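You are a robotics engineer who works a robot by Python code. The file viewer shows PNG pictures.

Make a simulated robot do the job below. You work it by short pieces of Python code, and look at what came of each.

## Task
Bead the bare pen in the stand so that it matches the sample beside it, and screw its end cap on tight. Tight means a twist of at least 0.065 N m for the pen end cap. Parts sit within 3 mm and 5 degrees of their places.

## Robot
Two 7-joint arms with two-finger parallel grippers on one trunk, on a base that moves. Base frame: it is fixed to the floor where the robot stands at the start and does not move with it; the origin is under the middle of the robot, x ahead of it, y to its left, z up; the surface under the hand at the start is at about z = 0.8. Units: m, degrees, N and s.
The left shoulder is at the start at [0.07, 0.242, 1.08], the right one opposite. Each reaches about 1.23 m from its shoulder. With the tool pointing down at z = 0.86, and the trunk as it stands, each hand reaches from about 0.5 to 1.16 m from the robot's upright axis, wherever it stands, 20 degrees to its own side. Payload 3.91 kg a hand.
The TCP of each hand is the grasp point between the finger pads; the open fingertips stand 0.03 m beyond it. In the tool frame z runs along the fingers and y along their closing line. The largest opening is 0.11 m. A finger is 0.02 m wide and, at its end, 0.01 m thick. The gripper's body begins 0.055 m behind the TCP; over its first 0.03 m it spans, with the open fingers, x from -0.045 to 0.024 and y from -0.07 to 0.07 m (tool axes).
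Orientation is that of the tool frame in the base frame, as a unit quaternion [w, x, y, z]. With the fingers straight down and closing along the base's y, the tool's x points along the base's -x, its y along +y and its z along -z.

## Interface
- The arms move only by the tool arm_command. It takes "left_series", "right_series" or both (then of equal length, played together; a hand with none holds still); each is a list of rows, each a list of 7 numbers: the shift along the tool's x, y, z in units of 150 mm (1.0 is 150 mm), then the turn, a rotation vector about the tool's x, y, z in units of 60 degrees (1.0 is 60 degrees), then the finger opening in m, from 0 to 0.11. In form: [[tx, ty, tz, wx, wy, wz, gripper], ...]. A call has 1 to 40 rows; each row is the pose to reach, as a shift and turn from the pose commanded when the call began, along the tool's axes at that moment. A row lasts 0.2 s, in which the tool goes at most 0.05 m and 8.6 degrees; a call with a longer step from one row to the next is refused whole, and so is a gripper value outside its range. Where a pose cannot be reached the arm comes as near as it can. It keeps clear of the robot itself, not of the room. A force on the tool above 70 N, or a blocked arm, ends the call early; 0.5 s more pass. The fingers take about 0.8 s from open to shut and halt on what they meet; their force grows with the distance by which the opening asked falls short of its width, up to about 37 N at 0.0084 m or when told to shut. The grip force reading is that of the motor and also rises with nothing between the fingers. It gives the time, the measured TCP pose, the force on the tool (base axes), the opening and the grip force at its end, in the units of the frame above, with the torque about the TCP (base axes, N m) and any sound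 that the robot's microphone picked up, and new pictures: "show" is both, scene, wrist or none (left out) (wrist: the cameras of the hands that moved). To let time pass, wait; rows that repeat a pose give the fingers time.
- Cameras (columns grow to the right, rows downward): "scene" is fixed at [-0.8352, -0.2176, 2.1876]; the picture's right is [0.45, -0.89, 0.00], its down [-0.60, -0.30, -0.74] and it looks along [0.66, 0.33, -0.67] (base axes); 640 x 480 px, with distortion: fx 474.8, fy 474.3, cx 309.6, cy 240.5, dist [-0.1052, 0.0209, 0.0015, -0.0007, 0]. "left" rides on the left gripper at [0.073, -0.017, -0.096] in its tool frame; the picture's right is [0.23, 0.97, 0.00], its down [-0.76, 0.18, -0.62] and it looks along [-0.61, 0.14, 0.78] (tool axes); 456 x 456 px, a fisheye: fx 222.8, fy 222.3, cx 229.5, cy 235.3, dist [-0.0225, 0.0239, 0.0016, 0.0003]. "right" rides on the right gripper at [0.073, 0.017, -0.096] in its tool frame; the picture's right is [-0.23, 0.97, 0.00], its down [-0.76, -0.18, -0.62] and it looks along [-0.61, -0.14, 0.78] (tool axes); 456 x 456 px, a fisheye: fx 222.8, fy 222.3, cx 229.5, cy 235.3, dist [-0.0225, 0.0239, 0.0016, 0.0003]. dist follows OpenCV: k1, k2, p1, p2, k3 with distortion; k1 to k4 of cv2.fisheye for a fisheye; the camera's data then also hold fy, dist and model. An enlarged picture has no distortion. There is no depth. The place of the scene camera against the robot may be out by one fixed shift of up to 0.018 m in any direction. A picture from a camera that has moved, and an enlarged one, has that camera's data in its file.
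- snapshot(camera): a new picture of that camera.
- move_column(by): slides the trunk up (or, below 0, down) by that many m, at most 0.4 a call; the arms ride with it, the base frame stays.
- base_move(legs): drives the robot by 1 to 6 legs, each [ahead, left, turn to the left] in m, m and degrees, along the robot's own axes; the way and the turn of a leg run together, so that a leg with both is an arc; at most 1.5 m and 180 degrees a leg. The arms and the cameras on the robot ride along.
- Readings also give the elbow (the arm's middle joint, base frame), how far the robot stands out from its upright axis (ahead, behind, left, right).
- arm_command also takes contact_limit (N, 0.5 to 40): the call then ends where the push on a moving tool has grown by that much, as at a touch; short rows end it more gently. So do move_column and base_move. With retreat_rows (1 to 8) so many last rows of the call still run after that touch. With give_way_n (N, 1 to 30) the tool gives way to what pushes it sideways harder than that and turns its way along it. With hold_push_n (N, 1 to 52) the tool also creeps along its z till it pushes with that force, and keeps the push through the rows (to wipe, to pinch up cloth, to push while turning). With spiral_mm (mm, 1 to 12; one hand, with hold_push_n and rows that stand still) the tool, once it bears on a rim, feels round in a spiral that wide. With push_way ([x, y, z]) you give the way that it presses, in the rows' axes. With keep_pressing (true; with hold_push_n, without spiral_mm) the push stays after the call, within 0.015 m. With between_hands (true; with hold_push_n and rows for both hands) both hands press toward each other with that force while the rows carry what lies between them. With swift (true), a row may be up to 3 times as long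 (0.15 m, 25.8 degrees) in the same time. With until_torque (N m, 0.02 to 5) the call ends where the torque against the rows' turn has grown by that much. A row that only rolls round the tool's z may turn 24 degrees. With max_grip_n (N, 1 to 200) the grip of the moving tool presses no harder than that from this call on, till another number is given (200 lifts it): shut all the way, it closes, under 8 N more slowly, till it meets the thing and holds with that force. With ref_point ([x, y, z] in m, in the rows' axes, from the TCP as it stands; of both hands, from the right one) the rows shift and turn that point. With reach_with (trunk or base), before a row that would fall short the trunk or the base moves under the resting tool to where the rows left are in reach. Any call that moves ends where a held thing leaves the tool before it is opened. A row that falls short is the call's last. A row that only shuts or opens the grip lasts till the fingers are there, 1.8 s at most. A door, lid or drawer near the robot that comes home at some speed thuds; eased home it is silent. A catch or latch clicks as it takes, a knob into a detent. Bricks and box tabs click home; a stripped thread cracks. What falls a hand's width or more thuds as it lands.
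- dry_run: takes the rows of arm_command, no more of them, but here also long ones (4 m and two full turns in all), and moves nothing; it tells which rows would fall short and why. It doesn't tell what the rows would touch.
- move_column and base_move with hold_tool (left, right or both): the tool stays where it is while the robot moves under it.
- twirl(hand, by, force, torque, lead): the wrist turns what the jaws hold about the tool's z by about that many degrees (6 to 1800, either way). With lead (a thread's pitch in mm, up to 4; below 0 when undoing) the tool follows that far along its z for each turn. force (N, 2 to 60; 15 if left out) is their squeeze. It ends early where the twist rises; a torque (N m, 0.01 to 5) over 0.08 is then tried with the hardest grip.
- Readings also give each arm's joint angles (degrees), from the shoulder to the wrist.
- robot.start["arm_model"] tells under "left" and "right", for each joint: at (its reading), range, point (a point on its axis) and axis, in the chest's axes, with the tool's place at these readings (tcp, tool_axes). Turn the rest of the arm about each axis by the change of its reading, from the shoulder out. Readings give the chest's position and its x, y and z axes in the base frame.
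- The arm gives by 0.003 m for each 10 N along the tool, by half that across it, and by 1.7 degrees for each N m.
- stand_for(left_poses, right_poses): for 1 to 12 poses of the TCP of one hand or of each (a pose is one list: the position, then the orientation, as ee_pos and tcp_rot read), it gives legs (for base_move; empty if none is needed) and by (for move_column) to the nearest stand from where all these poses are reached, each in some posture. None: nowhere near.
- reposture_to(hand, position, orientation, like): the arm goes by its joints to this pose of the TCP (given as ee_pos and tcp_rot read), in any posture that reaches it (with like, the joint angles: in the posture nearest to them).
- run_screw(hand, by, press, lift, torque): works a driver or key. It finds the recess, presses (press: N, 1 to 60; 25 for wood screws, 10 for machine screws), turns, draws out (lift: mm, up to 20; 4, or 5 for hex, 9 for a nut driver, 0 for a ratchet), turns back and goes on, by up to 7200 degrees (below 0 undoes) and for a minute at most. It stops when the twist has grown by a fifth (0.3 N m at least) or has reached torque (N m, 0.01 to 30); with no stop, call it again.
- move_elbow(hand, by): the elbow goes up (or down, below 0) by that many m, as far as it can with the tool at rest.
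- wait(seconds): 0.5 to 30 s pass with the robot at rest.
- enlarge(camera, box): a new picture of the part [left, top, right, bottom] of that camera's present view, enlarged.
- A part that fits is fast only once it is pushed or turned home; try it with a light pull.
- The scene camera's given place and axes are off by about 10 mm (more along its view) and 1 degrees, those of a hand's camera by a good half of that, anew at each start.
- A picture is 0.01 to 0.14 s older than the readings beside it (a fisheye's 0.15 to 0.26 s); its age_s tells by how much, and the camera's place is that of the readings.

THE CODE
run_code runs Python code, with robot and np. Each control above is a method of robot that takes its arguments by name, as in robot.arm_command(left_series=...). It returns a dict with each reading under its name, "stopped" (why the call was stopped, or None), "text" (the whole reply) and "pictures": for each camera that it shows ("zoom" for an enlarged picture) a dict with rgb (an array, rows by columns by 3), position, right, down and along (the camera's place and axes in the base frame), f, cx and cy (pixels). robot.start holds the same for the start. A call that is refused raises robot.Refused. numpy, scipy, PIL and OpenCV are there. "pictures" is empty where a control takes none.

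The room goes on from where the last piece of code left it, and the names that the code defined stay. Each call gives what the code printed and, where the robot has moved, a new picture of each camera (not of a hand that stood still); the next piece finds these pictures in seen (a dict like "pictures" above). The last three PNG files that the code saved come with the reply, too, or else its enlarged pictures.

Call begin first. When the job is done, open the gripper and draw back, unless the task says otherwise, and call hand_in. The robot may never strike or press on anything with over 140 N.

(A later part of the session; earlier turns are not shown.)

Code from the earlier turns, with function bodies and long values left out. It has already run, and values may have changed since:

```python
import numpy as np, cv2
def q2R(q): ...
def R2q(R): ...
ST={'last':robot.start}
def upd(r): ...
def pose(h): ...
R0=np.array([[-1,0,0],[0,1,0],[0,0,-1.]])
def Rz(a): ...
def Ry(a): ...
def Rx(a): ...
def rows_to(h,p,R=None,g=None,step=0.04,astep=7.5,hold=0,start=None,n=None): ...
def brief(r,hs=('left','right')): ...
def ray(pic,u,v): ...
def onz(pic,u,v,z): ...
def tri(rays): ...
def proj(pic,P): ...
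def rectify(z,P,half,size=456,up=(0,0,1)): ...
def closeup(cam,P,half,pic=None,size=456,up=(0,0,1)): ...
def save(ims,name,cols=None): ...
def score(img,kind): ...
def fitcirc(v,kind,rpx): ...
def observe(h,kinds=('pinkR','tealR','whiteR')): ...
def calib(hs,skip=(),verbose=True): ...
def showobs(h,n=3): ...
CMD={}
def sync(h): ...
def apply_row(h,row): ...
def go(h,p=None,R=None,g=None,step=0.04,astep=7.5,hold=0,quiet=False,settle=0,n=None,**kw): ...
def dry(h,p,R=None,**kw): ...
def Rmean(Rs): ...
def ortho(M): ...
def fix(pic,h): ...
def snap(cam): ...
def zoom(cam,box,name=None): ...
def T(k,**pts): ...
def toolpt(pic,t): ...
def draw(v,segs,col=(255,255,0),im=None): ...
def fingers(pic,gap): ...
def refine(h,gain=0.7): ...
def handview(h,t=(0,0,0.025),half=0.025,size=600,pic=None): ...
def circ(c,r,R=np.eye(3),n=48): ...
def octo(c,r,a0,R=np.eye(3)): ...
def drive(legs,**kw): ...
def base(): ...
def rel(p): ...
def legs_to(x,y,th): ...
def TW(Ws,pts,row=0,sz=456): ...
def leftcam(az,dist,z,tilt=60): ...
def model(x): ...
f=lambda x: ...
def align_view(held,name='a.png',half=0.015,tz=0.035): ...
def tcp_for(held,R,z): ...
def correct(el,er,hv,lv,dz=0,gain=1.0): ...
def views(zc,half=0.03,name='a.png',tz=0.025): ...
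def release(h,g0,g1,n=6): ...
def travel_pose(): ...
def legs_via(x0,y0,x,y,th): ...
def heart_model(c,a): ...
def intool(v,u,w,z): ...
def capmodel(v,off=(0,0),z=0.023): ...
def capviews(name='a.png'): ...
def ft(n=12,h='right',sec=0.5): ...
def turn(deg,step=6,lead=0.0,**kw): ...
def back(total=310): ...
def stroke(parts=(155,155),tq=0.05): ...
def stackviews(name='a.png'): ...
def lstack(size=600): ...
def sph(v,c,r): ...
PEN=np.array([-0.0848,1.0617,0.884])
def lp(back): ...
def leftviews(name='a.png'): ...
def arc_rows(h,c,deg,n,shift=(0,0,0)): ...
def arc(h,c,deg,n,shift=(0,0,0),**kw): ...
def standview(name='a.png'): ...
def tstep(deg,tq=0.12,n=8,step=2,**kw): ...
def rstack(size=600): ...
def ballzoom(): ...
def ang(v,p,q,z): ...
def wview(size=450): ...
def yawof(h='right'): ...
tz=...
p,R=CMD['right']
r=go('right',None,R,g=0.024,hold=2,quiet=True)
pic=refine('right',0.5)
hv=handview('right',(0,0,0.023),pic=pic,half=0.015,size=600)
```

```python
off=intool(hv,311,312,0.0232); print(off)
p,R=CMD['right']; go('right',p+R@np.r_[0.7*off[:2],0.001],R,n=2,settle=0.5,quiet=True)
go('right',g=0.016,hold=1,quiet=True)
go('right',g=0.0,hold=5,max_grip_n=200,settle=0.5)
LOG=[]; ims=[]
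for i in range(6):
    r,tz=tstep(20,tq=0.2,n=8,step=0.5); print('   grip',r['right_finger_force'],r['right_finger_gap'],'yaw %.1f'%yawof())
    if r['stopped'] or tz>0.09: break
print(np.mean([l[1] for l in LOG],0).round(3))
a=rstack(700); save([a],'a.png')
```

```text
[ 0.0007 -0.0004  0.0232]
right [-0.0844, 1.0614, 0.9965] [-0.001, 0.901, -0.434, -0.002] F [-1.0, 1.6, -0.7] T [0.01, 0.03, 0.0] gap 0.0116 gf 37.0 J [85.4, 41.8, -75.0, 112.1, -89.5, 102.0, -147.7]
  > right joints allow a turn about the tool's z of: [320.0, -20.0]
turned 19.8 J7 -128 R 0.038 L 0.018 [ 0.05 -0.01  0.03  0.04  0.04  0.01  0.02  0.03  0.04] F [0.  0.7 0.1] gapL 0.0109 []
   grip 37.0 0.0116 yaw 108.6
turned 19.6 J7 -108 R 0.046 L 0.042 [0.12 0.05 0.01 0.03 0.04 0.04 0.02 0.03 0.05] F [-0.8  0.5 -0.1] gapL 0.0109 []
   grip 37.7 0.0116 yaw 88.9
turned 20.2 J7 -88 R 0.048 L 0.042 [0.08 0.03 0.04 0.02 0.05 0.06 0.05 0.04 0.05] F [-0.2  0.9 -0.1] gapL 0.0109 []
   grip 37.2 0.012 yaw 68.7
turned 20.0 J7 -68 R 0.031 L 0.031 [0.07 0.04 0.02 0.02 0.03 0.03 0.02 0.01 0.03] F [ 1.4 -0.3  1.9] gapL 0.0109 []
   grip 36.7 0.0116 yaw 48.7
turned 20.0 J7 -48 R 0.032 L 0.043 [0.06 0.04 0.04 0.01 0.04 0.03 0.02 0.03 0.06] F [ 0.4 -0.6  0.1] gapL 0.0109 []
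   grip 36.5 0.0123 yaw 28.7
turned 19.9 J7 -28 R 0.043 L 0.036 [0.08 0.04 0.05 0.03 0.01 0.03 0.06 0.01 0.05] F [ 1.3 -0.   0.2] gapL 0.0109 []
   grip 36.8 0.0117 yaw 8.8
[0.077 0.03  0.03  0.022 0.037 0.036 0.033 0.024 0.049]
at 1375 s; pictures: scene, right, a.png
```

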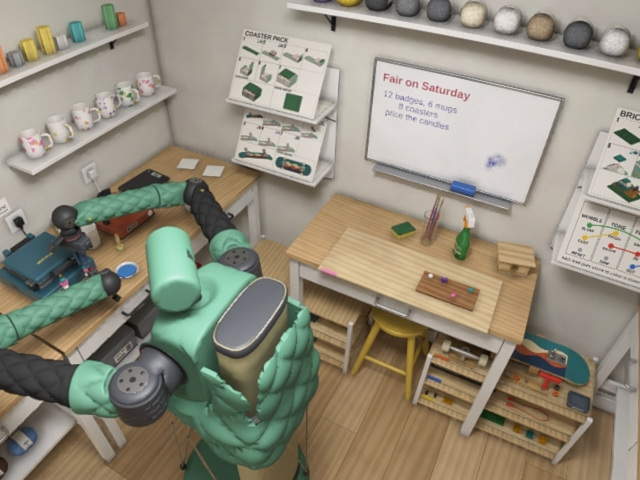

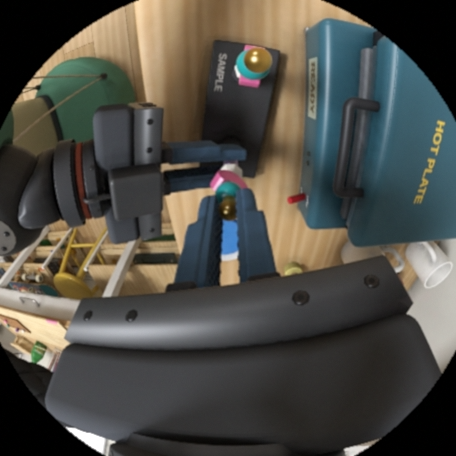

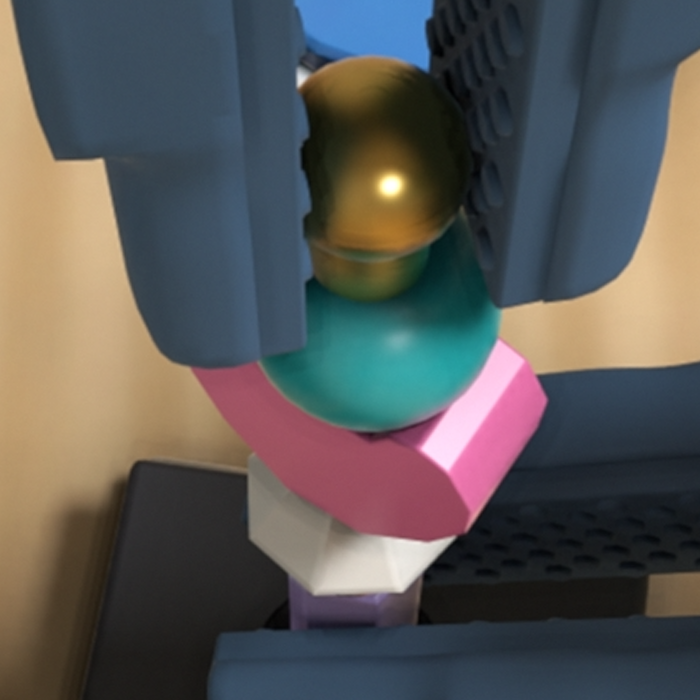

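```python
print('heart',ang(a,(449,470),(528,363),0.9445),ang(a,(467,533),(548,398),0.94))
LOG=[]
for i in range(9):
    r,tz=tstep(20,tq=0.2,n=8,step=0.5); print('   grip',r['right_finger_force'],r['right_finger_gap'],'yaw %.1f'%yawof())
    if r['stopped'] or tz>0.09: break
print(np.mean([l[1] for l in LOG],0).round(3))
a=rstack(700); save([a],'a.png')
```

```text
heart (np.float64(321.06668177115665), np.float64(0.011356534967277681)) (np.float64(325.7397950459964), np.float64(0.013689283624623625))
turned 19.9 J7 -8 R 0.047 L 0.046 [0.1  0.07 0.02 0.04 0.02 0.02 0.04 0.03 0.07] F [ 1.9 -0.9  1.9] gapL 0.0109 []
   grip 36.9 0.0126 yaw -11.1
turned 20.1 J7 12 R 0.066 L 0.032 [0.11 0.05 0.06 0.05 0.04 0.02 0.02 0.03 0.05] F [ 0.1 -0.4 -0.1] gapL 0.0109 []
   grip 36.8 0.0119 yaw -31.4
turned 19.6 J7 32 R 0.037 L 0.049 [0.05 0.05 0.04 0.05 0.04 0.05 0.05 0.03 0.02] F [1.6 0.9 1.5] gapL 0.0109 []
   grip 37.0 0.0121 yaw -51.2
turned 20.1 J7 52 R 0.060 L 0.056 [0.09 0.08 0.05 0.07 0.03 0.05 0.05 0.06 0.04] F [1.3 1.3 1.4] gapL 0.0109 []
   grip 36.5 0.0119 yaw -71.4
turned 19.8 J7 72 R 0.061 L 0.060 [0.13 0.06 0.04 0.06 0.05 0.04 0.07 0.06 0.03] F [2.  0.1 2. ] gapL 0.0109 []
   grip 36.7 0.0124 yaw -91.1
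turned 20.1 J7 92 R 0.111 L 0.099 [0.13 0.1  0.11 0.11 0.1  0.11 0.1  0.09 0.09] F [-0.6  0.8  1.8] gapL 0.0109 []
   grip 36.7 0.0124 yaw -111.2
[0.101 0.071 0.054 0.065 0.047 0.049 0.052 0.051 0.051]
at 1455 s; pictures: scene, right, a.png
```

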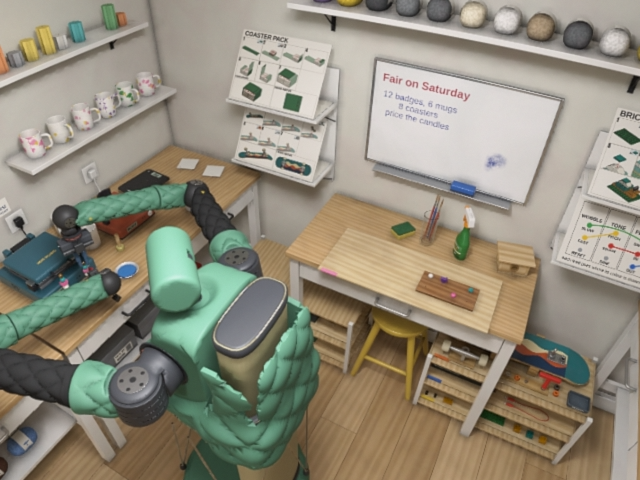

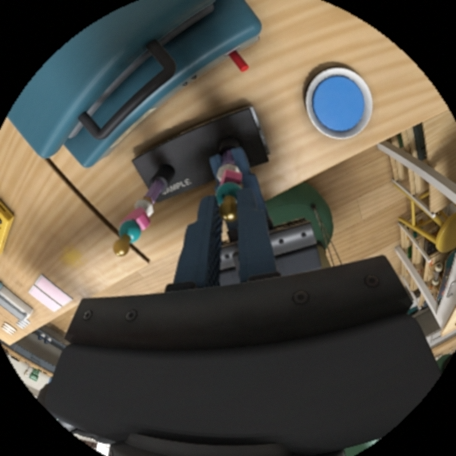

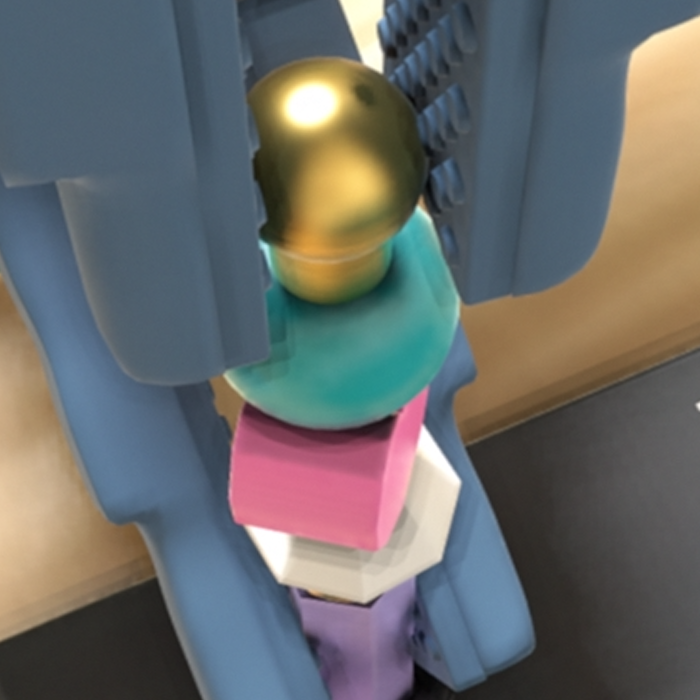

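```python
ws=[upd(robot.wait(seconds=0.5)) for i in range(30)]
tz=np.array([w['right_ft_torque'][2] for w in ws]); lever=PEN-pose('left')[0]
tl=np.array([-(w['left_ft_torque'][2]-np.cross(lever,w['left_ft_force'])[2]) for w in ws])
print('right %.3f +- %.3f, left %.3f +- %.3f'%(tz.mean(),tz.std()/30**.5,tl.mean(),tl.std()/30**.5), tz[:15].mean(), tz[15:].mean())
print('F',np.mean([w['right_ft_force'] for w in ws],0),np.mean([w['left_ft_force'] for w in ws],0))
print(ws[-1]['text'])
```

```text
right 0.076 +- 0.004, left 0.056 +- 0.004 0.08200000000000002 0.06933333333333333
F [-0.55    0.7433  2.1033] [ 0.4467 -0.9267 -0.07  ]
clock: 1470.4
left_ee_pos: [-0.0891, 1.0453, 0.8932]
left_tcp_rot: [0.39, -0.535, 0.681, 0.311]
left_ft_force: [-0.2, -0.7, 0.7]
left_mean force: [0.46, -0.62, -0.02]
left_ft_torque: [0.05, 0.01, -0.07]
left_finger_gap: 0.0109
left_finger_force: 23.3
left_joint angles: [90.9, 20.4, -104.7, 121.6, 21.7, -81.7, 99.4]
left_elbow: [-0.6105, 0.9286, 1.1078]
right_ee_pos: [-0.0843, 1.0607, 0.9955]
right_tcp_rot: [-0.005, 0.825, 0.565, -0.002]
right_ft_force: [-1.0, 1.4, 1.7]
right_mean force: [-0.3, 0.65, 1.88]
right_ft_torque: [0.02, 0.05, 0.04]
right_finger_gap: 0.0124
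right_finger_force: 37.3
right_joint angles: [82.8, 41.5, -71.8, 112.2, -90.6, 103.8, 92.1]
right_elbow: [0.3619, 0.8548, 1.0696]
trunk travel left (down, up): [-0.555, 0.385]
robot x, y, heading: [-0.2059, 0.3492, 90.7]
stands out: [0.798, 0.27, 0.476, 0.665]
chest position: [-0.2038, 0.3585, 1.11]
chest axes: [[-0.0182, 0.9998, -0.01], [-0.9998, -0.0181, 0.0016], [0.0014, 0.01, 0.9999]]
at 1470 s; pictures: scene
```

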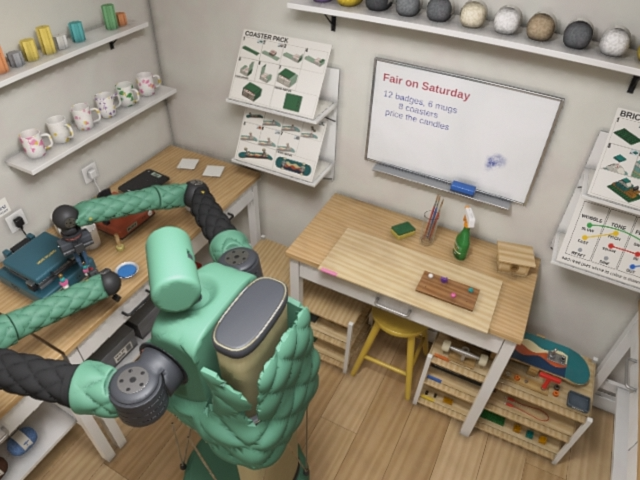

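```python
release('right',0.013,0.036,n=5)
sync('right')
go('right',[PEN[0],PEN[1],1.02],None,step=0.01,quiet=True)
go('right',[PEN[0],PEN[1],1.02],Rz(-47)@R0,settle=0.8,quiet=True)
pr=refine('right',0.6)
a=closeup('right',[PEN[0],PEN[1],0.935],0.022,pr,size=800)
save([a],'a.png')
```

```text
right [-0.0835, 1.0603, 0.9945] [-0.005, 0.826, 0.564, 0.0] F [-0.3, -0.2, 0.5] T [0.04, 0.0, 0.03] gap 0.0364 gf 0.0 J [82.9, 41.3, -71.8, 112.2, -90.8, 104.0, 92.1]
  > right joints allow a turn about the tool's z of: [80.0, -260.0]
  refine d(mm) [-1.6  1.3  1. ] deg [-0.12  0.05 -0.15]
at 1477 s; pictures: scene, right, a.png
```

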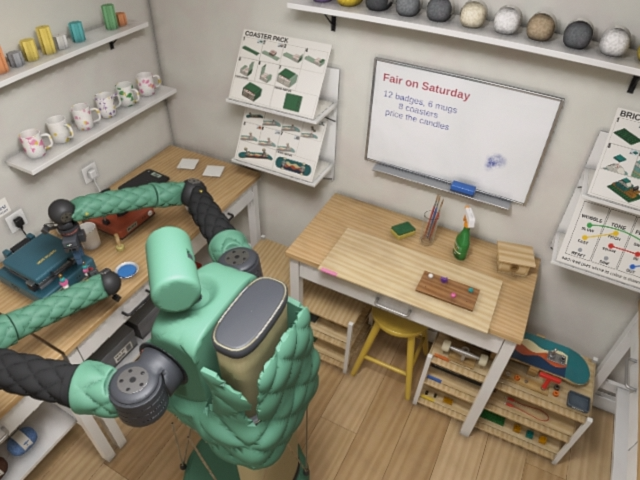

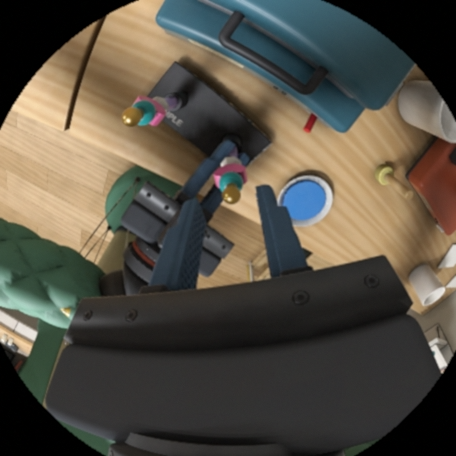

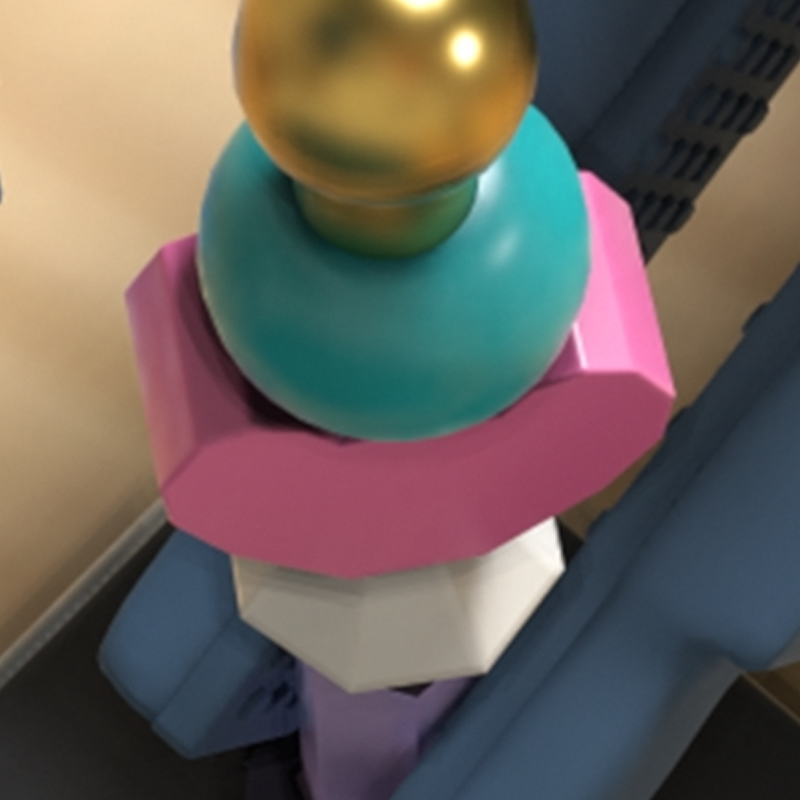

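```python
hs=[ang(a,(161,490),(676,396),0.941)[0],ang(a,(198,449),(636,371),0.9455)[0]]; print('heart',hs)
print('white',[ (ang(a,p,q,0.9155)[0]+22.5)%45 for p,q in [((240,616),(352,692)),((352,692),(486,675)),((486,675),(566,570))]])
HA=np.mean(hs); Rq=Rz(HA-270)@R0
HC=np.r_[onz(a,393,258,0.9535)[:2],0.94]; print(HC)
go('right',[HC[0],HC[1],0.985],Rq,g=0.036,step=0.005,contact_limit=3,settle=0.6,quiet=True)
refine('right',0.5)
r=go('right',[HC[0],HC[1],0.963],Rq,step=0.002,contact_limit=2.5,settle=0.8)
pic=refine('right',0.5)
hv=handview('right',(0,0,0.02),pic=pic,half=0.03,size=700)
p,R=hv['tool']
save([draw(hv,fingers(hv,0.036)+[sph(hv,p+R@np.array([0,0,p[2]-0.9535]),0.01),sph(hv,p+R@np.array([0,0,p[2]-0.9745]),0.007)])],'a.png')
```

```text
heart [np.float64(220.24060582803094), np.float64(220.01696406324953)]
white [np.float64(16.303145334748166), np.float64(14.194512352385289), np.float64(15.302511103816869)]
[-0.0845  1.0618  0.94  ]
  refine d(mm) [ 0.3  1.  -0.7] deg [-0.17 -0.06 -0.07]
right [-0.0857, 1.0615, 0.9625] [0.001, 0.422, 0.906, -0.001] F [-0.7, 0.3, -0.1] T [0.0, -0.01, -0.02] gap 0.0364 gf 0.0 J [80.2, 41.3, -72.1, 112.3, -93.0, 103.2, 30.4]
  > right joints allow a turn about the tool's z of: [140.0, -200.0]
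  refine d(mm) [-1.1 -0.2 -0.4] deg [-0.13  0.06 -0.03]
at 1483 s; pictures: scene, right, a.png
```

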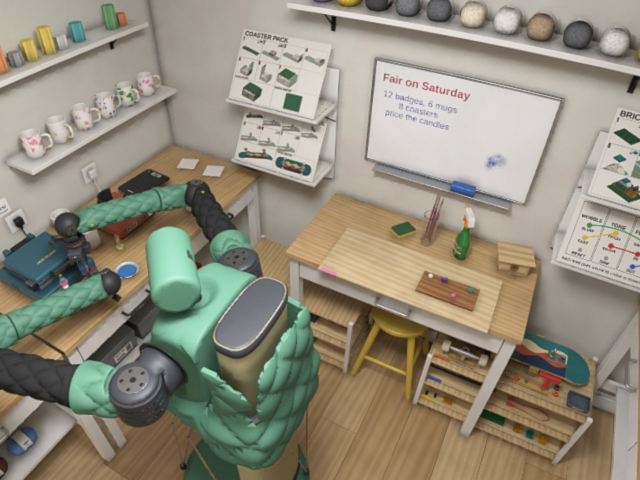

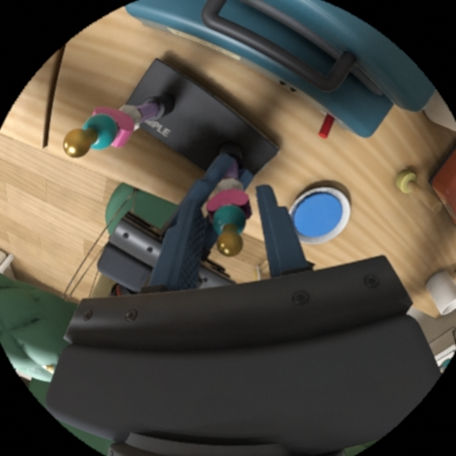

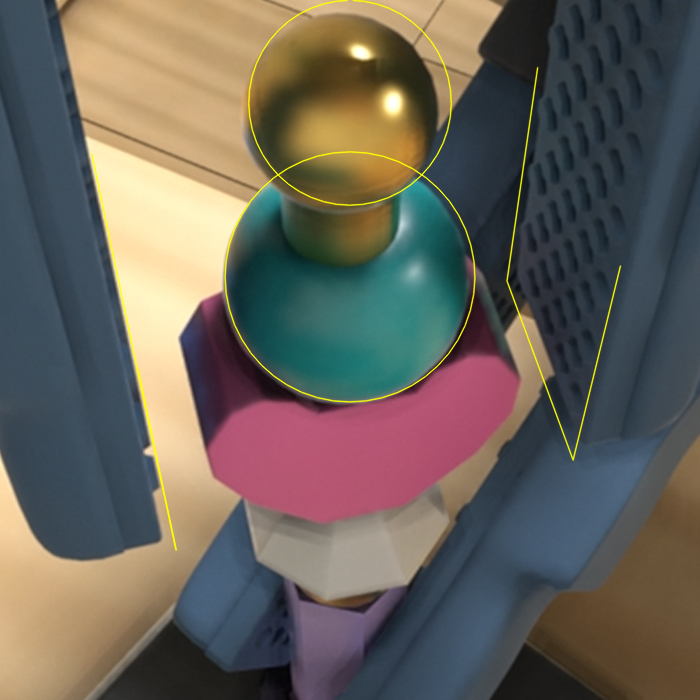

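```python
go('right',g=0.031,hold=1,quiet=True)
go('right',g=0.0,hold=3,max_grip_n=15,settle=0.5)
import io,contextlib
def ease(target,maxn):
    out=[]
    for i in range(maxn):
        d=(yawof()-target+180)%360-180
        if d<0.4: break
        with contextlib.redirect_stdout(io.StringIO()) as f:
            r,tz=tstep(min(1.0,max(d,0.6)),tq=0.28,n=4,step=0.5)
        t=LOG[-1][1]; F=np.linalg.norm(ST['last']['right_ft_force'])
        out.append((round(yawof(),1),round(t[0],2),round(t[-1],2),round(F,1)))
        if r['stopped'] or t[-2:].mean()>0.15 or F>7 or 'crack' in f.getvalue() or 'sound' in f.getvalue():
            print(f.getvalue()); break
    print([tuple(float(x) for x in o) for o in out]); brief(ST['last'])
TARGET=168.5-270
ease(TARGET,20)
a=wview(700); save([a],'a.png')
```

```text
right [-0.0855, 1.0613, 0.9624] [0.003, 0.422, 0.907, -0.003] F [0.2, -2.1, -0.2] T [-0.06, 0.03, 0.01] gap 0.0268 gf 14.3 J [83.2, 41.9, -75.8, 112.2, -91.3, 100.9, 30.5]
  > right joints allow a turn about the tool's z of: [140.0, -200.0]
[(-50.7, 0.15, 0.04, 2.7), (-51.7, 0.12, 0.04, 3.2), (-52.9, 0.22, 0.01, 2.0), (-53.5, 0.15, 0.03, 2.6), (-54.7, 0.17, 0.05, 2.5), (-55.7, 0.18, 0.03, 1.9), (-56.7, 0.17, 0.04, 2.1), (-57.6, 0.18, 0.04, 2.3), (-58.8, 0.21, 0.03, 1.9), (-59.5, 0.14, 0.01, 1.2), (-60.5, 0.19, 0.02, 1.5), (-61.6, 0.23, 0.04, 3.0), (-62.8, 0.25, 0.04, 1.4), (-63.4, 0.17, 0.03, 0.8), (-64.7, 0.19, 0.02, 1.3), (-65.7, 0.24, 0.03, 3.1), (-66.7, 0.18, 0.04, 1.2), (-67.8, 0.24, 0.02, 1.6), (-68.7, 0.16, 0.03, 1.9), (-69.8, 0.24, 0.07, 1.4)]
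left [-0.0903, 1.0452, 0.8937] [0.391, -0.535, 0.681, 0.311] F [-1.1, -0.6, 0.9] T [0.02, 0.01, -0.06] gap 0.0113 gf 23.8 J [91.0, 20.5, -104.6, 121.7, 21.7, -81.8, 99.4]
right [-0.0849, 1.0602, 0.963] [0.0, 0.572, 0.82, -0.001] F [0.7, 1.2, 0.2] T [0.07, 0.0, 0.07] gap 0.0268 gf 14.8 J [82.9, 41.8, -75.4, 112.4, -91.7, 101.1, 50.5]
at 1540 s; pictures: scene, right, a.png
```

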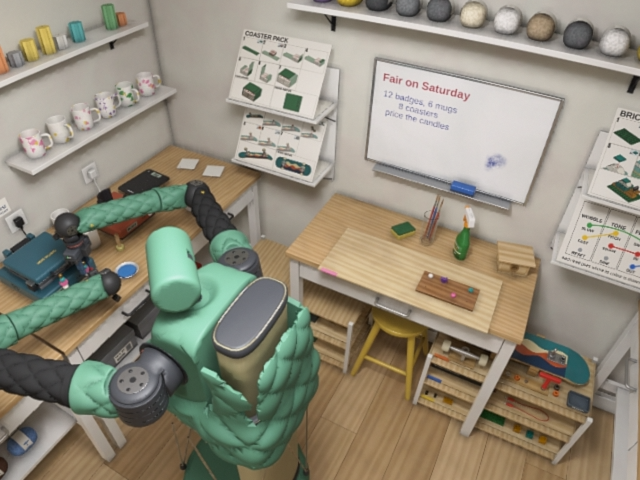

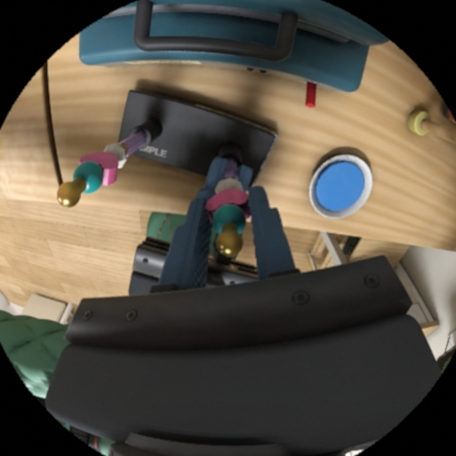

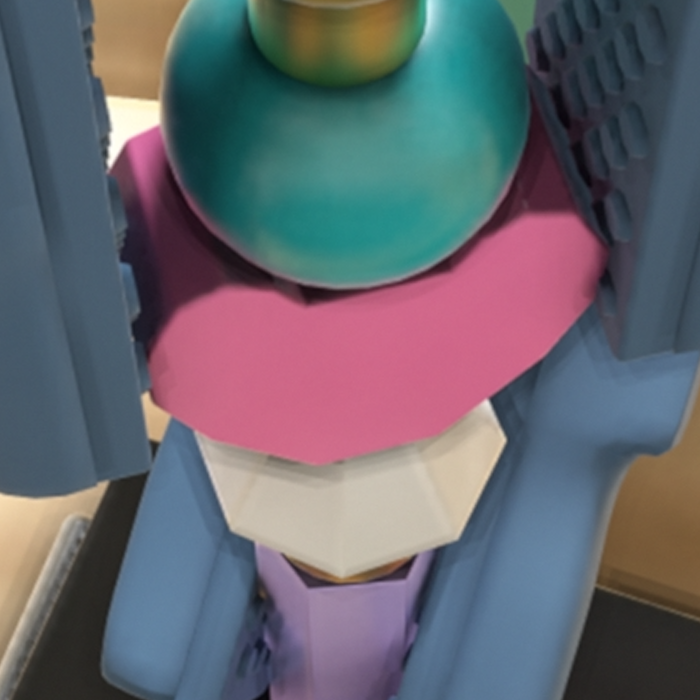

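```python
def ease(target,maxn,da=0.6):
    out=[]
    for i in range(maxn):
        d=(yawof()-target+180)%360-180
        if d<0.3: break
        with contextlib.redirect_stdout(io.StringIO()) as f:
            r,tz=tstep(da,tq=0.28,n=3,step=0.6)
        t=LOG[-1][1]; F=np.linalg.norm(ST['last']['right_ft_force'])
        out.append((round(yawof(),1),round(t[0],2),round(t[-1],2)))
        if r['stopped'] or t[-2:].mean()>0.15 or F>7 or 'crack' in f.getvalue() or 'sound' in f.getvalue():
            print(f.getvalue()); break
    print([tuple(float(x) for x in o) for o in out]); brief(ST['last'])
ease(TARGET,60)
a=wview(700); save([a],'a.png')
```

```text
[(-70.0, 0.1, 0.02), (-70.8, 0.12, -0.02), (-71.3, 0.14, -0.03), (-72.0, 0.17, 0.04), (-72.8, 0.13, 0.01), (-73.3, 0.11, 0.07), (-73.7, 0.13, 0.02), (-74.5, 0.14, 0.05), (-75.1, 0.13, 0.05), (-75.7, 0.14, 0.04), (-76.4, 0.14, 0.05), (-76.8, 0.15, 0.02), (-77.1, 0.19, 0.01), (-78.2, 0.2, 0.05), (-78.7, 0.15, 0.04), (-79.0, 0.1, 0.02), (-80.0, 0.14, 0.05), (-80.3, 0.12, -0.01), (-81.1, 0.1, 0.05), (-81.5, 0.14, 0.02), (-82.1, 0.15, 0.03), (-82.8, 0.17, 0.08), (-83.2, 0.19, -0.0), (-84.0, 0.19, 0.05), (-84.7, 0.12, 0.0), (-85.2, 0.12, 0.09), (-85.7, 0.12, 0.05), (-86.4, 0.16, 0.04), (-86.9, 0.14, 0.04), (-87.6, 0.2, 0.09), (-88.2, 0.14, 0.07), (-88.9, 0.15, 0.01), (-89.4, 0.16, 0.02), (-90.0, 0.17, 0.05), (-90.3, 0.15, 0.07), (-91.3, 0.2, 0.07), (-91.8, 0.18, 0.05), (-92.4, 0.15, 0.04), (-92.9, 0.1, 0.02), (-93.7, 0.16, 0.05), (-94.3, 0.11, 0.05), (-94.6, 0.19, 0.01), (-95.6, 0.18, 0.03), (-96.0, 0.11, 0.04), (-96.6, 0.17, 0.03), (-97.2, 0.17, -0.01), (-97.9, 0.13, -0.02), (-98.3, 0.17, 0.05), (-99.1, 0.18, 0.01), (-99.5, 0.14, 0.0), (-100.1, 0.1, 0.04), (-100.7, 0.17, 0.04), (-101.4, 0.16, 0.03)]
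left [-0.0888, 1.0441, 0.8942] [0.39, -0.535, 0.681, 0.312] F [2.9, -2.3, 0.1] T [0.07, 0.08, -0.1] gap 0.0111 gf 24.0 J [91.1, 20.5, -104.6, 121.7, 21.9, -81.8, 99.2]
right [-0.0851, 1.0611, 0.9627] [-0.001, 0.774, 0.633, -0.001] F [-1.8, 2.2, 0.2] T [0.01, 0.07, 0.03] gap 0.0268 gf 14.7 J [85.4, 42.4, -78.2, 112.4, -90.4, 99.0, 82.1]
at 1645 s; pictures: scene, right, a.png
```

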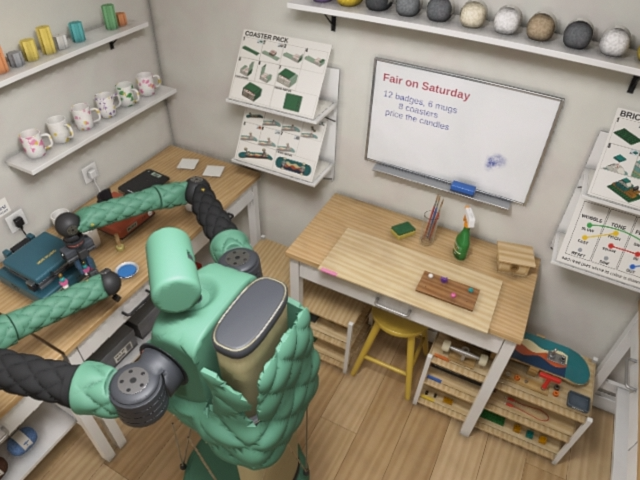

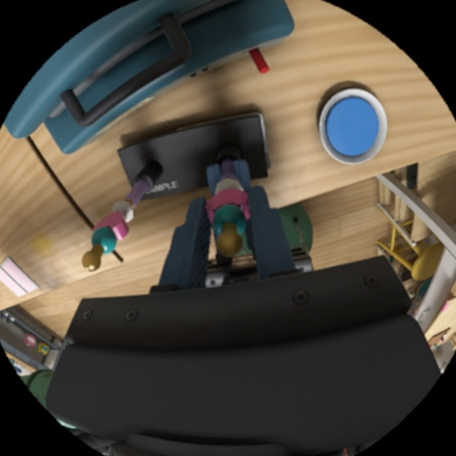

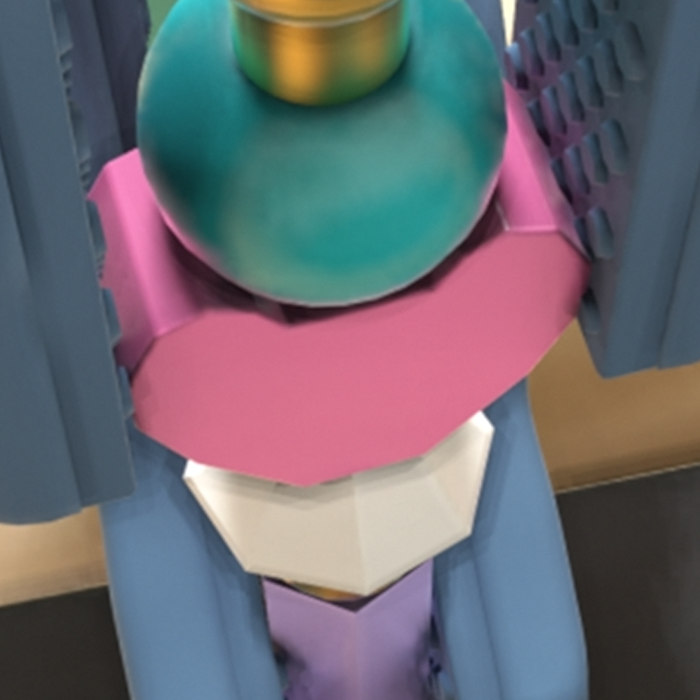

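```python
upd(robot.wait(seconds=3))
release('right',0.028,0.036,n=3)
sync('right'); p,R=CMD['right']
r=go('right',[p[0],p[1],0.9965],R,step=0.003,contact_limit=3,quiet=True)
r=go('right',None,R,g=0.024,hold=2,quiet=True,settle=0.6)
pic=refine('right',0.5)
hv=handview('right',(0,0,0.023),pic=pic,half=0.015,size=700); print(hv['tool'][0])
a=closeup('right',[PEN[0],PEN[1],0.933],0.022,pic,size=700)
save([draw(hv,capmodel(hv,z=0.023)),a],'a.png')
```

```text
right [-0.0857, 1.0609, 0.963] [0.0, 0.774, 0.633, -0.001] F [0.2, 0.6, 0.6] T [-0.01, 0.01, 0.0] gap 0.0363 gf 0.0 J [85.4, 42.3, -78.2, 112.4, -90.4, 99.1, 82.2]
  > right joints allow a turn about the tool's z of: [90.0, -250.0]
  refine d(mm) [1.5 1.  0.5] deg [ 0.09 -0.03  0.03]
[-0.0842  1.0619  0.997 ]
at 1654 s; pictures: scene, right, a.png
```

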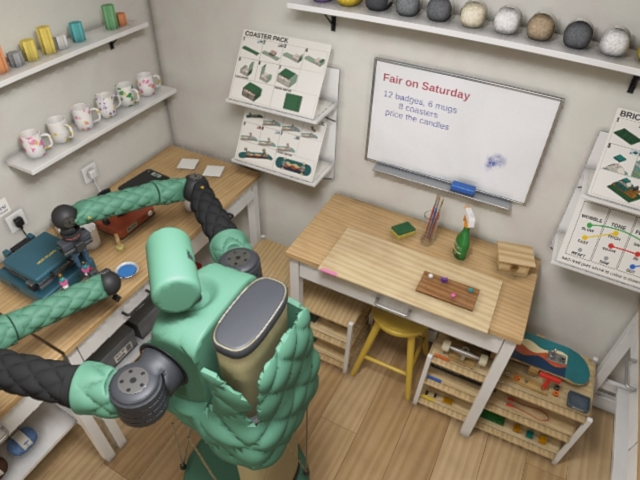

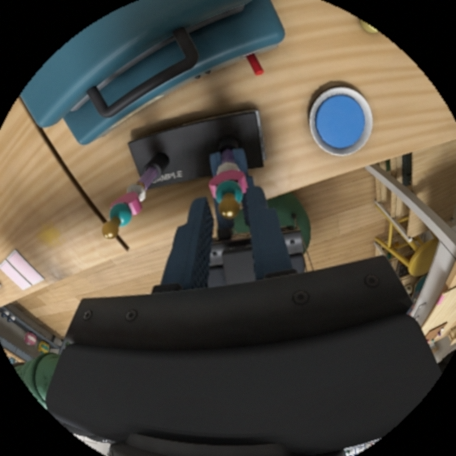

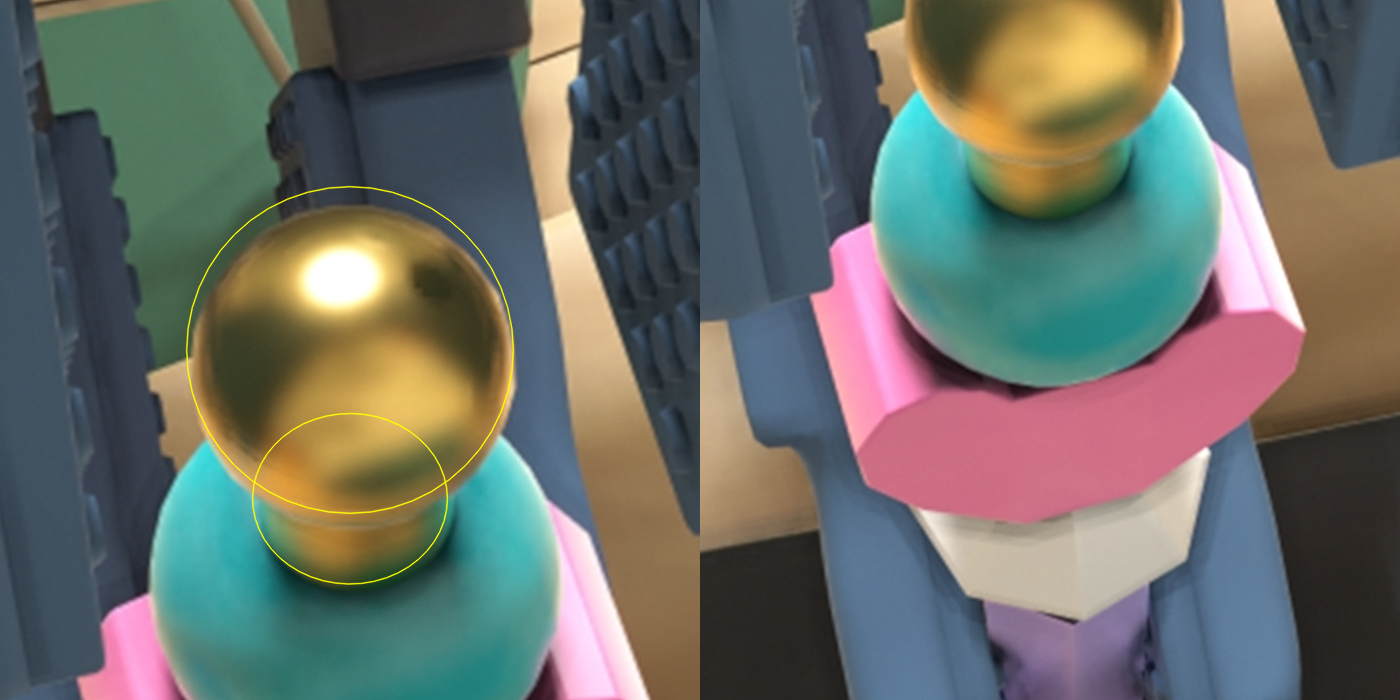

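```python
print('heart',ang(a,(858-700,460),(1305-700,331),0.941)[0],ang(a,(887-700,418),(1267-700,312),0.9455)[0])
print('white',[ (ang(a,p,q,0.9155)[0]+22.5)%45 for p,q in [((967-700,595),(1082-700,621)),((1082-700,621),(1188-700,558))]])
go('right',g=0.016,hold=1,quiet=True)
go('right',g=0.0,hold=5,max_grip_n=200,settle=0.5)
ft(8)
for i in range(8):
    r,tz=tstep(0.6,tq=0.2,n=8,step=0.6)
    if r['stopped'] or LOG[-1][1][2:].mean()>0.08: break
```

```text
heart 171.45899033409884 170.99166349325782
white [np.float64(28.03925317204883), np.float64(28.480691938645407)]
right [-0.085, 1.0609, 0.9983] [0.0, 0.774, 0.634, -0.001] F [-0.5, 0.1, 0.0] T [0.0, -0.02, -0.02] gap 0.012 gf 36.8 J [87.3, 42.0, -76.7, 111.9, -88.0, 101.2, 82.3]
  > right joints allow a turn about the tool's z of: [90.0, -250.0]
F [ 0.48  0.39 -0.01] T [0.01   0.0087 0.0262] +- [0.0115 0.017  0.0068]
turned 0.6 J7 83 R 0.098 L 0.080 [0.11 0.1  0.11 0.08 0.09 0.08 0.09 0.09 0.07] F [-0.2 -1.6 -0.2] gapL 0.0109 []
at 1666 s; pictures: scene, right
```

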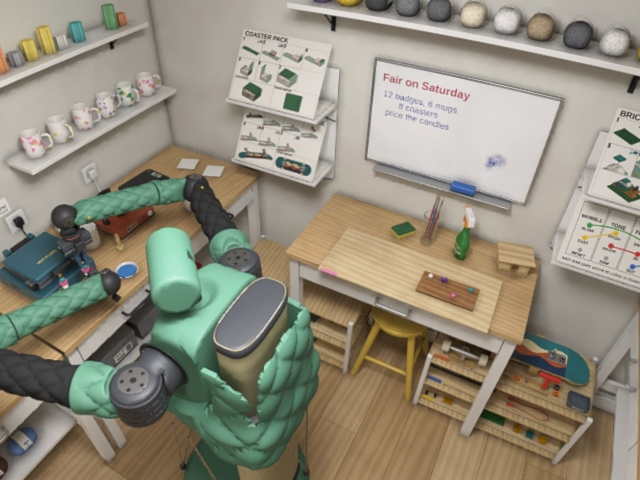

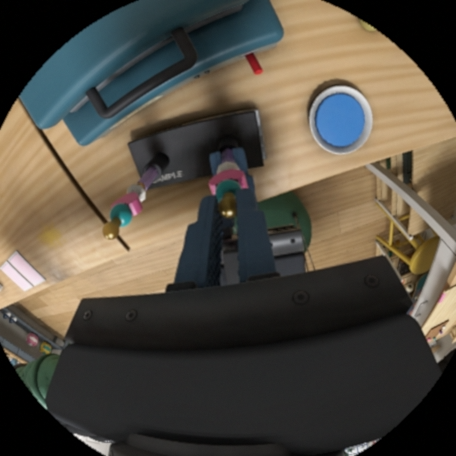

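```python
release('right',0.013,0.05,n=6)
sync('right')
go('right',[PEN[0],PEN[1],1.03],None,step=0.01,quiet=True,settle=0.8)
pr=refine('right',0.6)
a=closeup('right',[PEN[0],PEN[1],0.93],0.022,pr,size=700)
pl=snap('left')
b=closeup('left',np.array([PEN[0],PEN[1],0.885]),0.03,pl,size=700)
q=b['position']-PEN; print('left az',np.degrees(np.arctan2(q[1],q[0]))%360)
zl=pose('left')[1][:,2]; print('left approach',np.degrees(np.arctan2(-zl[1],-zl[0]))%360)
go('right',[PEN[0],PEN[1],1.03],Rz(-20)@R0,quiet=True,settle=0.8)
pr=refine('right',0.6)
c=closeup('right',[PEN[0],PEN[1],0.93],0.022,pr,size=700); d=closeup('right',[-0.15,1.075,0.83],0.07,pr,size=700,up=(0,1,0))
save([a,b,c,d],'a.png',2)
```

```text
right [-0.0846, 1.0621, 0.9982] [-0.002, 0.777, 0.63, -0.001] F [-0.9, 0.1, -1.4] T [0.02, 0.0, 0.0] gap 0.0498 gf 0.1 J [87.3, 42.0, -76.7, 111.9, -88.3, 101.2, 82.7]
  > right joints allow a turn about the tool's z of: [90.0, -250.0]
  refine d(mm) [ 0.   0.6 -0.1] deg [-0.03 -0.19  0.04]
left az 263.4793514285733
left approach 256.73476189600643
  refine d(mm) [-0.3 -1.1 -1.2] deg [-0.13  0.07 -0.22]
at 1673 s; pictures: scene, right, a.png
```

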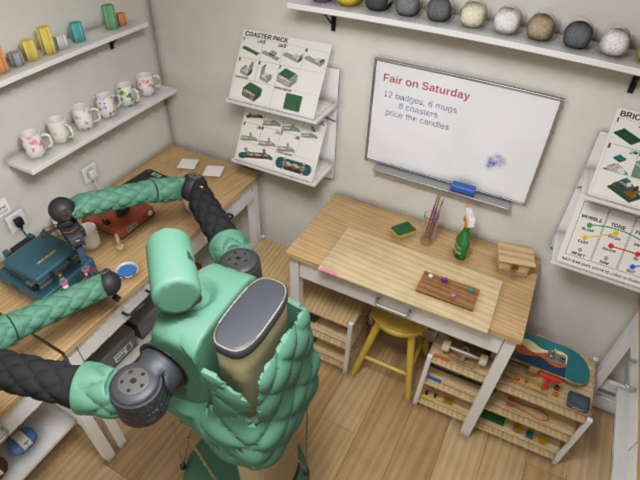

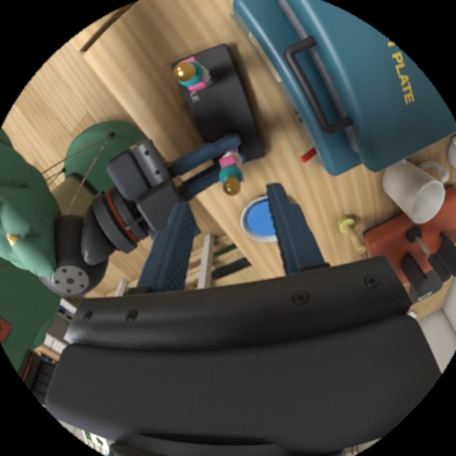

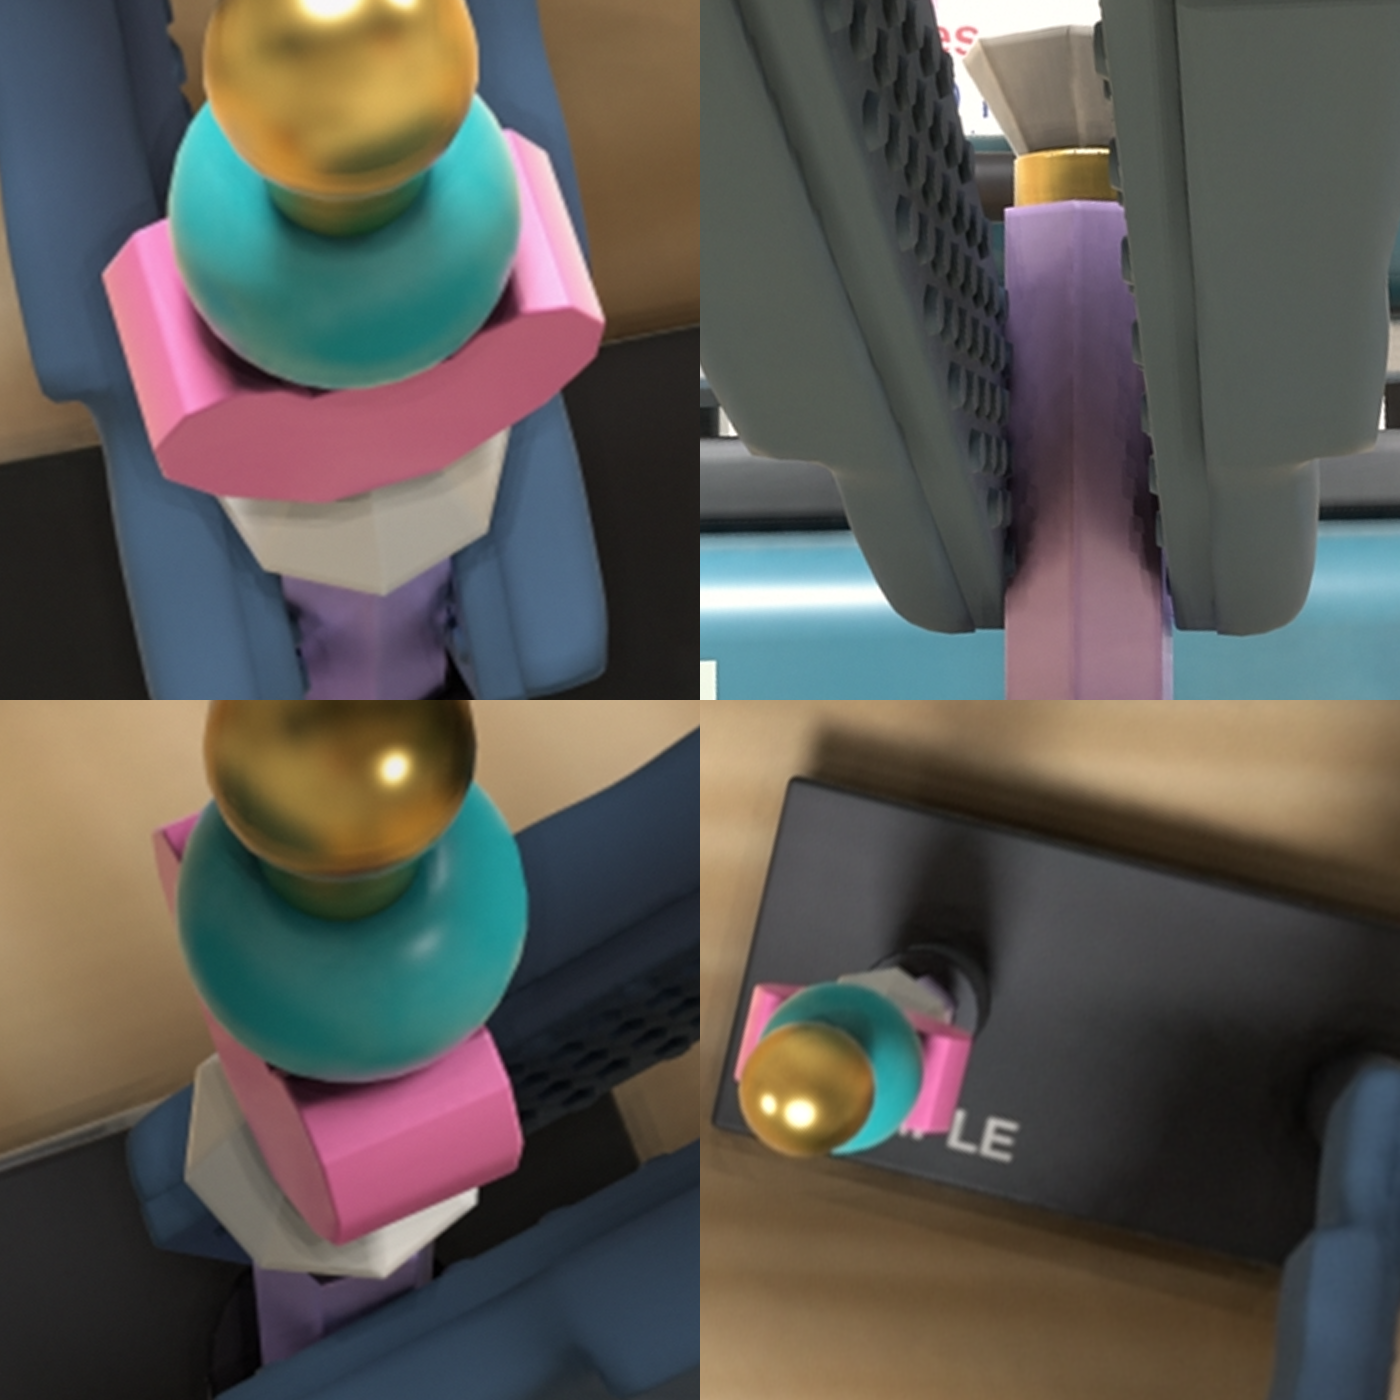

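```python
print('heart',ang(a,(158,452),(604,321),0.941)[0],ang(a,(186,413),(568,306),0.9455)[0],ang(c,(343,543),(521,467),0.936)[0]-90,ang(c,(329,480),(518,400),0.941)[0]-90)
print('white',[ (ang(a,p,q,0.9155)[0]+22.5)%45 for p,q in [((266,570),(383,596)),((383,596),(489,532))]],[ (ang(c,p,q,0.9155)[0]+22.5)%45 for p,q in [((186,477),(259,565)),((259,565),(384,578)),((384,578),(478,503))]])
print('stand',ang(d,(699,222),(92,77),0.822)[0],ang(d,(580,570),(14,425),0.822)[0],ang(d,(92,77),(13,422),0.822)[0]-90)
# barrel corner from left view: centre 1088.5, corner 1077 at bottom, half-width 84 px
print('barrel corner',263.5+1.3+np.degrees(np.arcsin((1077-1088.5)/ (84/np.cos(np.radians(22))*1.05))))
```

```text
heart 171.3866637179678 170.67772190052912 170.33810701788877 170.31571623435423
white [np.float64(28.508043222490073), np.float64(28.614336304797547)] [np.float64(27.598959220660646), np.float64(27.587433646526705), np.float64(28.417700541431827)]
stand 166.64787493533802 165.56513083388822 166.0384540017036
barrel corner 257.85645409591524
at 1673 s; pictures: none, as the robot has not moved
```

```python
r=robot.wait(seconds=0.5)
print(r['text'])
```

```text
clock: 1674.0
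left_ee_pos: [-0.0891, 1.0445, 0.8939]
left_tcp_rot: [0.39, -0.536, 0.682, 0.311]
left_ft_force: [-0.1, 0.4, -0.8]
left_mean force: [-0.13, 0.11, -0.56]
left_ft_torque: [0.03, -0.03, -0.03]
left_finger_gap: 0.0109
left_finger_force: 23.3
left_joint angles: [91.2, 20.5, -104.4, 121.7, 22.1, -81.8, 99.3]
left_elbow: [-0.6119, 0.9295, 1.1056]
right_ee_pos: [-0.0856, 1.06, 1.0294]
right_tcp_rot: [-0.001, 0.176, 0.984, -0.001]
right_ft_force: [-0.1, -0.3, -0.1]
right_mean force: [0.07, -0.11, 0.36]
right_ft_torque: [-0.01, -0.02, -0.04]
right_finger_gap: 0.0498
right_finger_force: 0.1
right_joint angles: [87.9, 41.3, -73.8, 111.2, -86.5, 104.2, 1.5]
right_elbow: [0.3592, 0.857, 1.0993]
trunk travel left (down, up): [-0.551, 0.389]
robot x, y, heading: [-0.2059, 0.3492, 90.7]
stands out: [0.777, 0.27, 0.477, 0.662]
chest position: [-0.2023, 0.3589, 1.1055]
chest axes: [[-0.0182, 0.9998, -0.0102], [-0.9998, -0.0181, 0.0016], [0.0014, 0.0103, 0.9999]]
at 1674 s; pictures: scene
```

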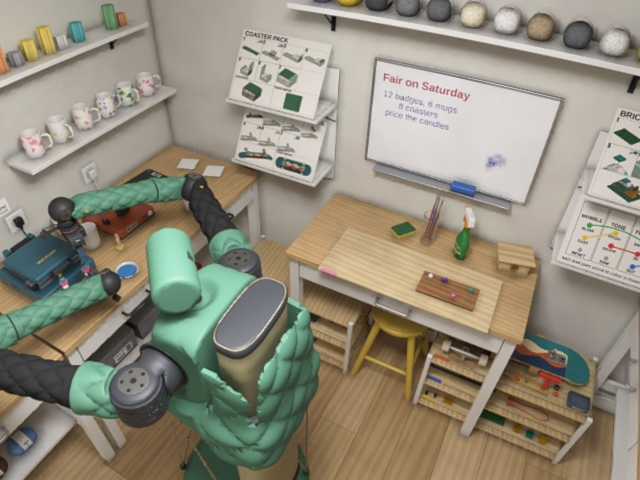

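```python
pl=snap('left'); pr=snap('right')
a=closeup('left',np.array([PEN[0],PEN[1],0.94]),0.06,pl,size=600)
b=closeup('right',np.array([PEN[0],PEN[1],0.94]),0.04,pr,size=600,up=(0,1,0))
save([a,b],'a.png')
save([pl,pr],'b.png')
```

```text
at 1674 s; pictures: a.png, b.png
```

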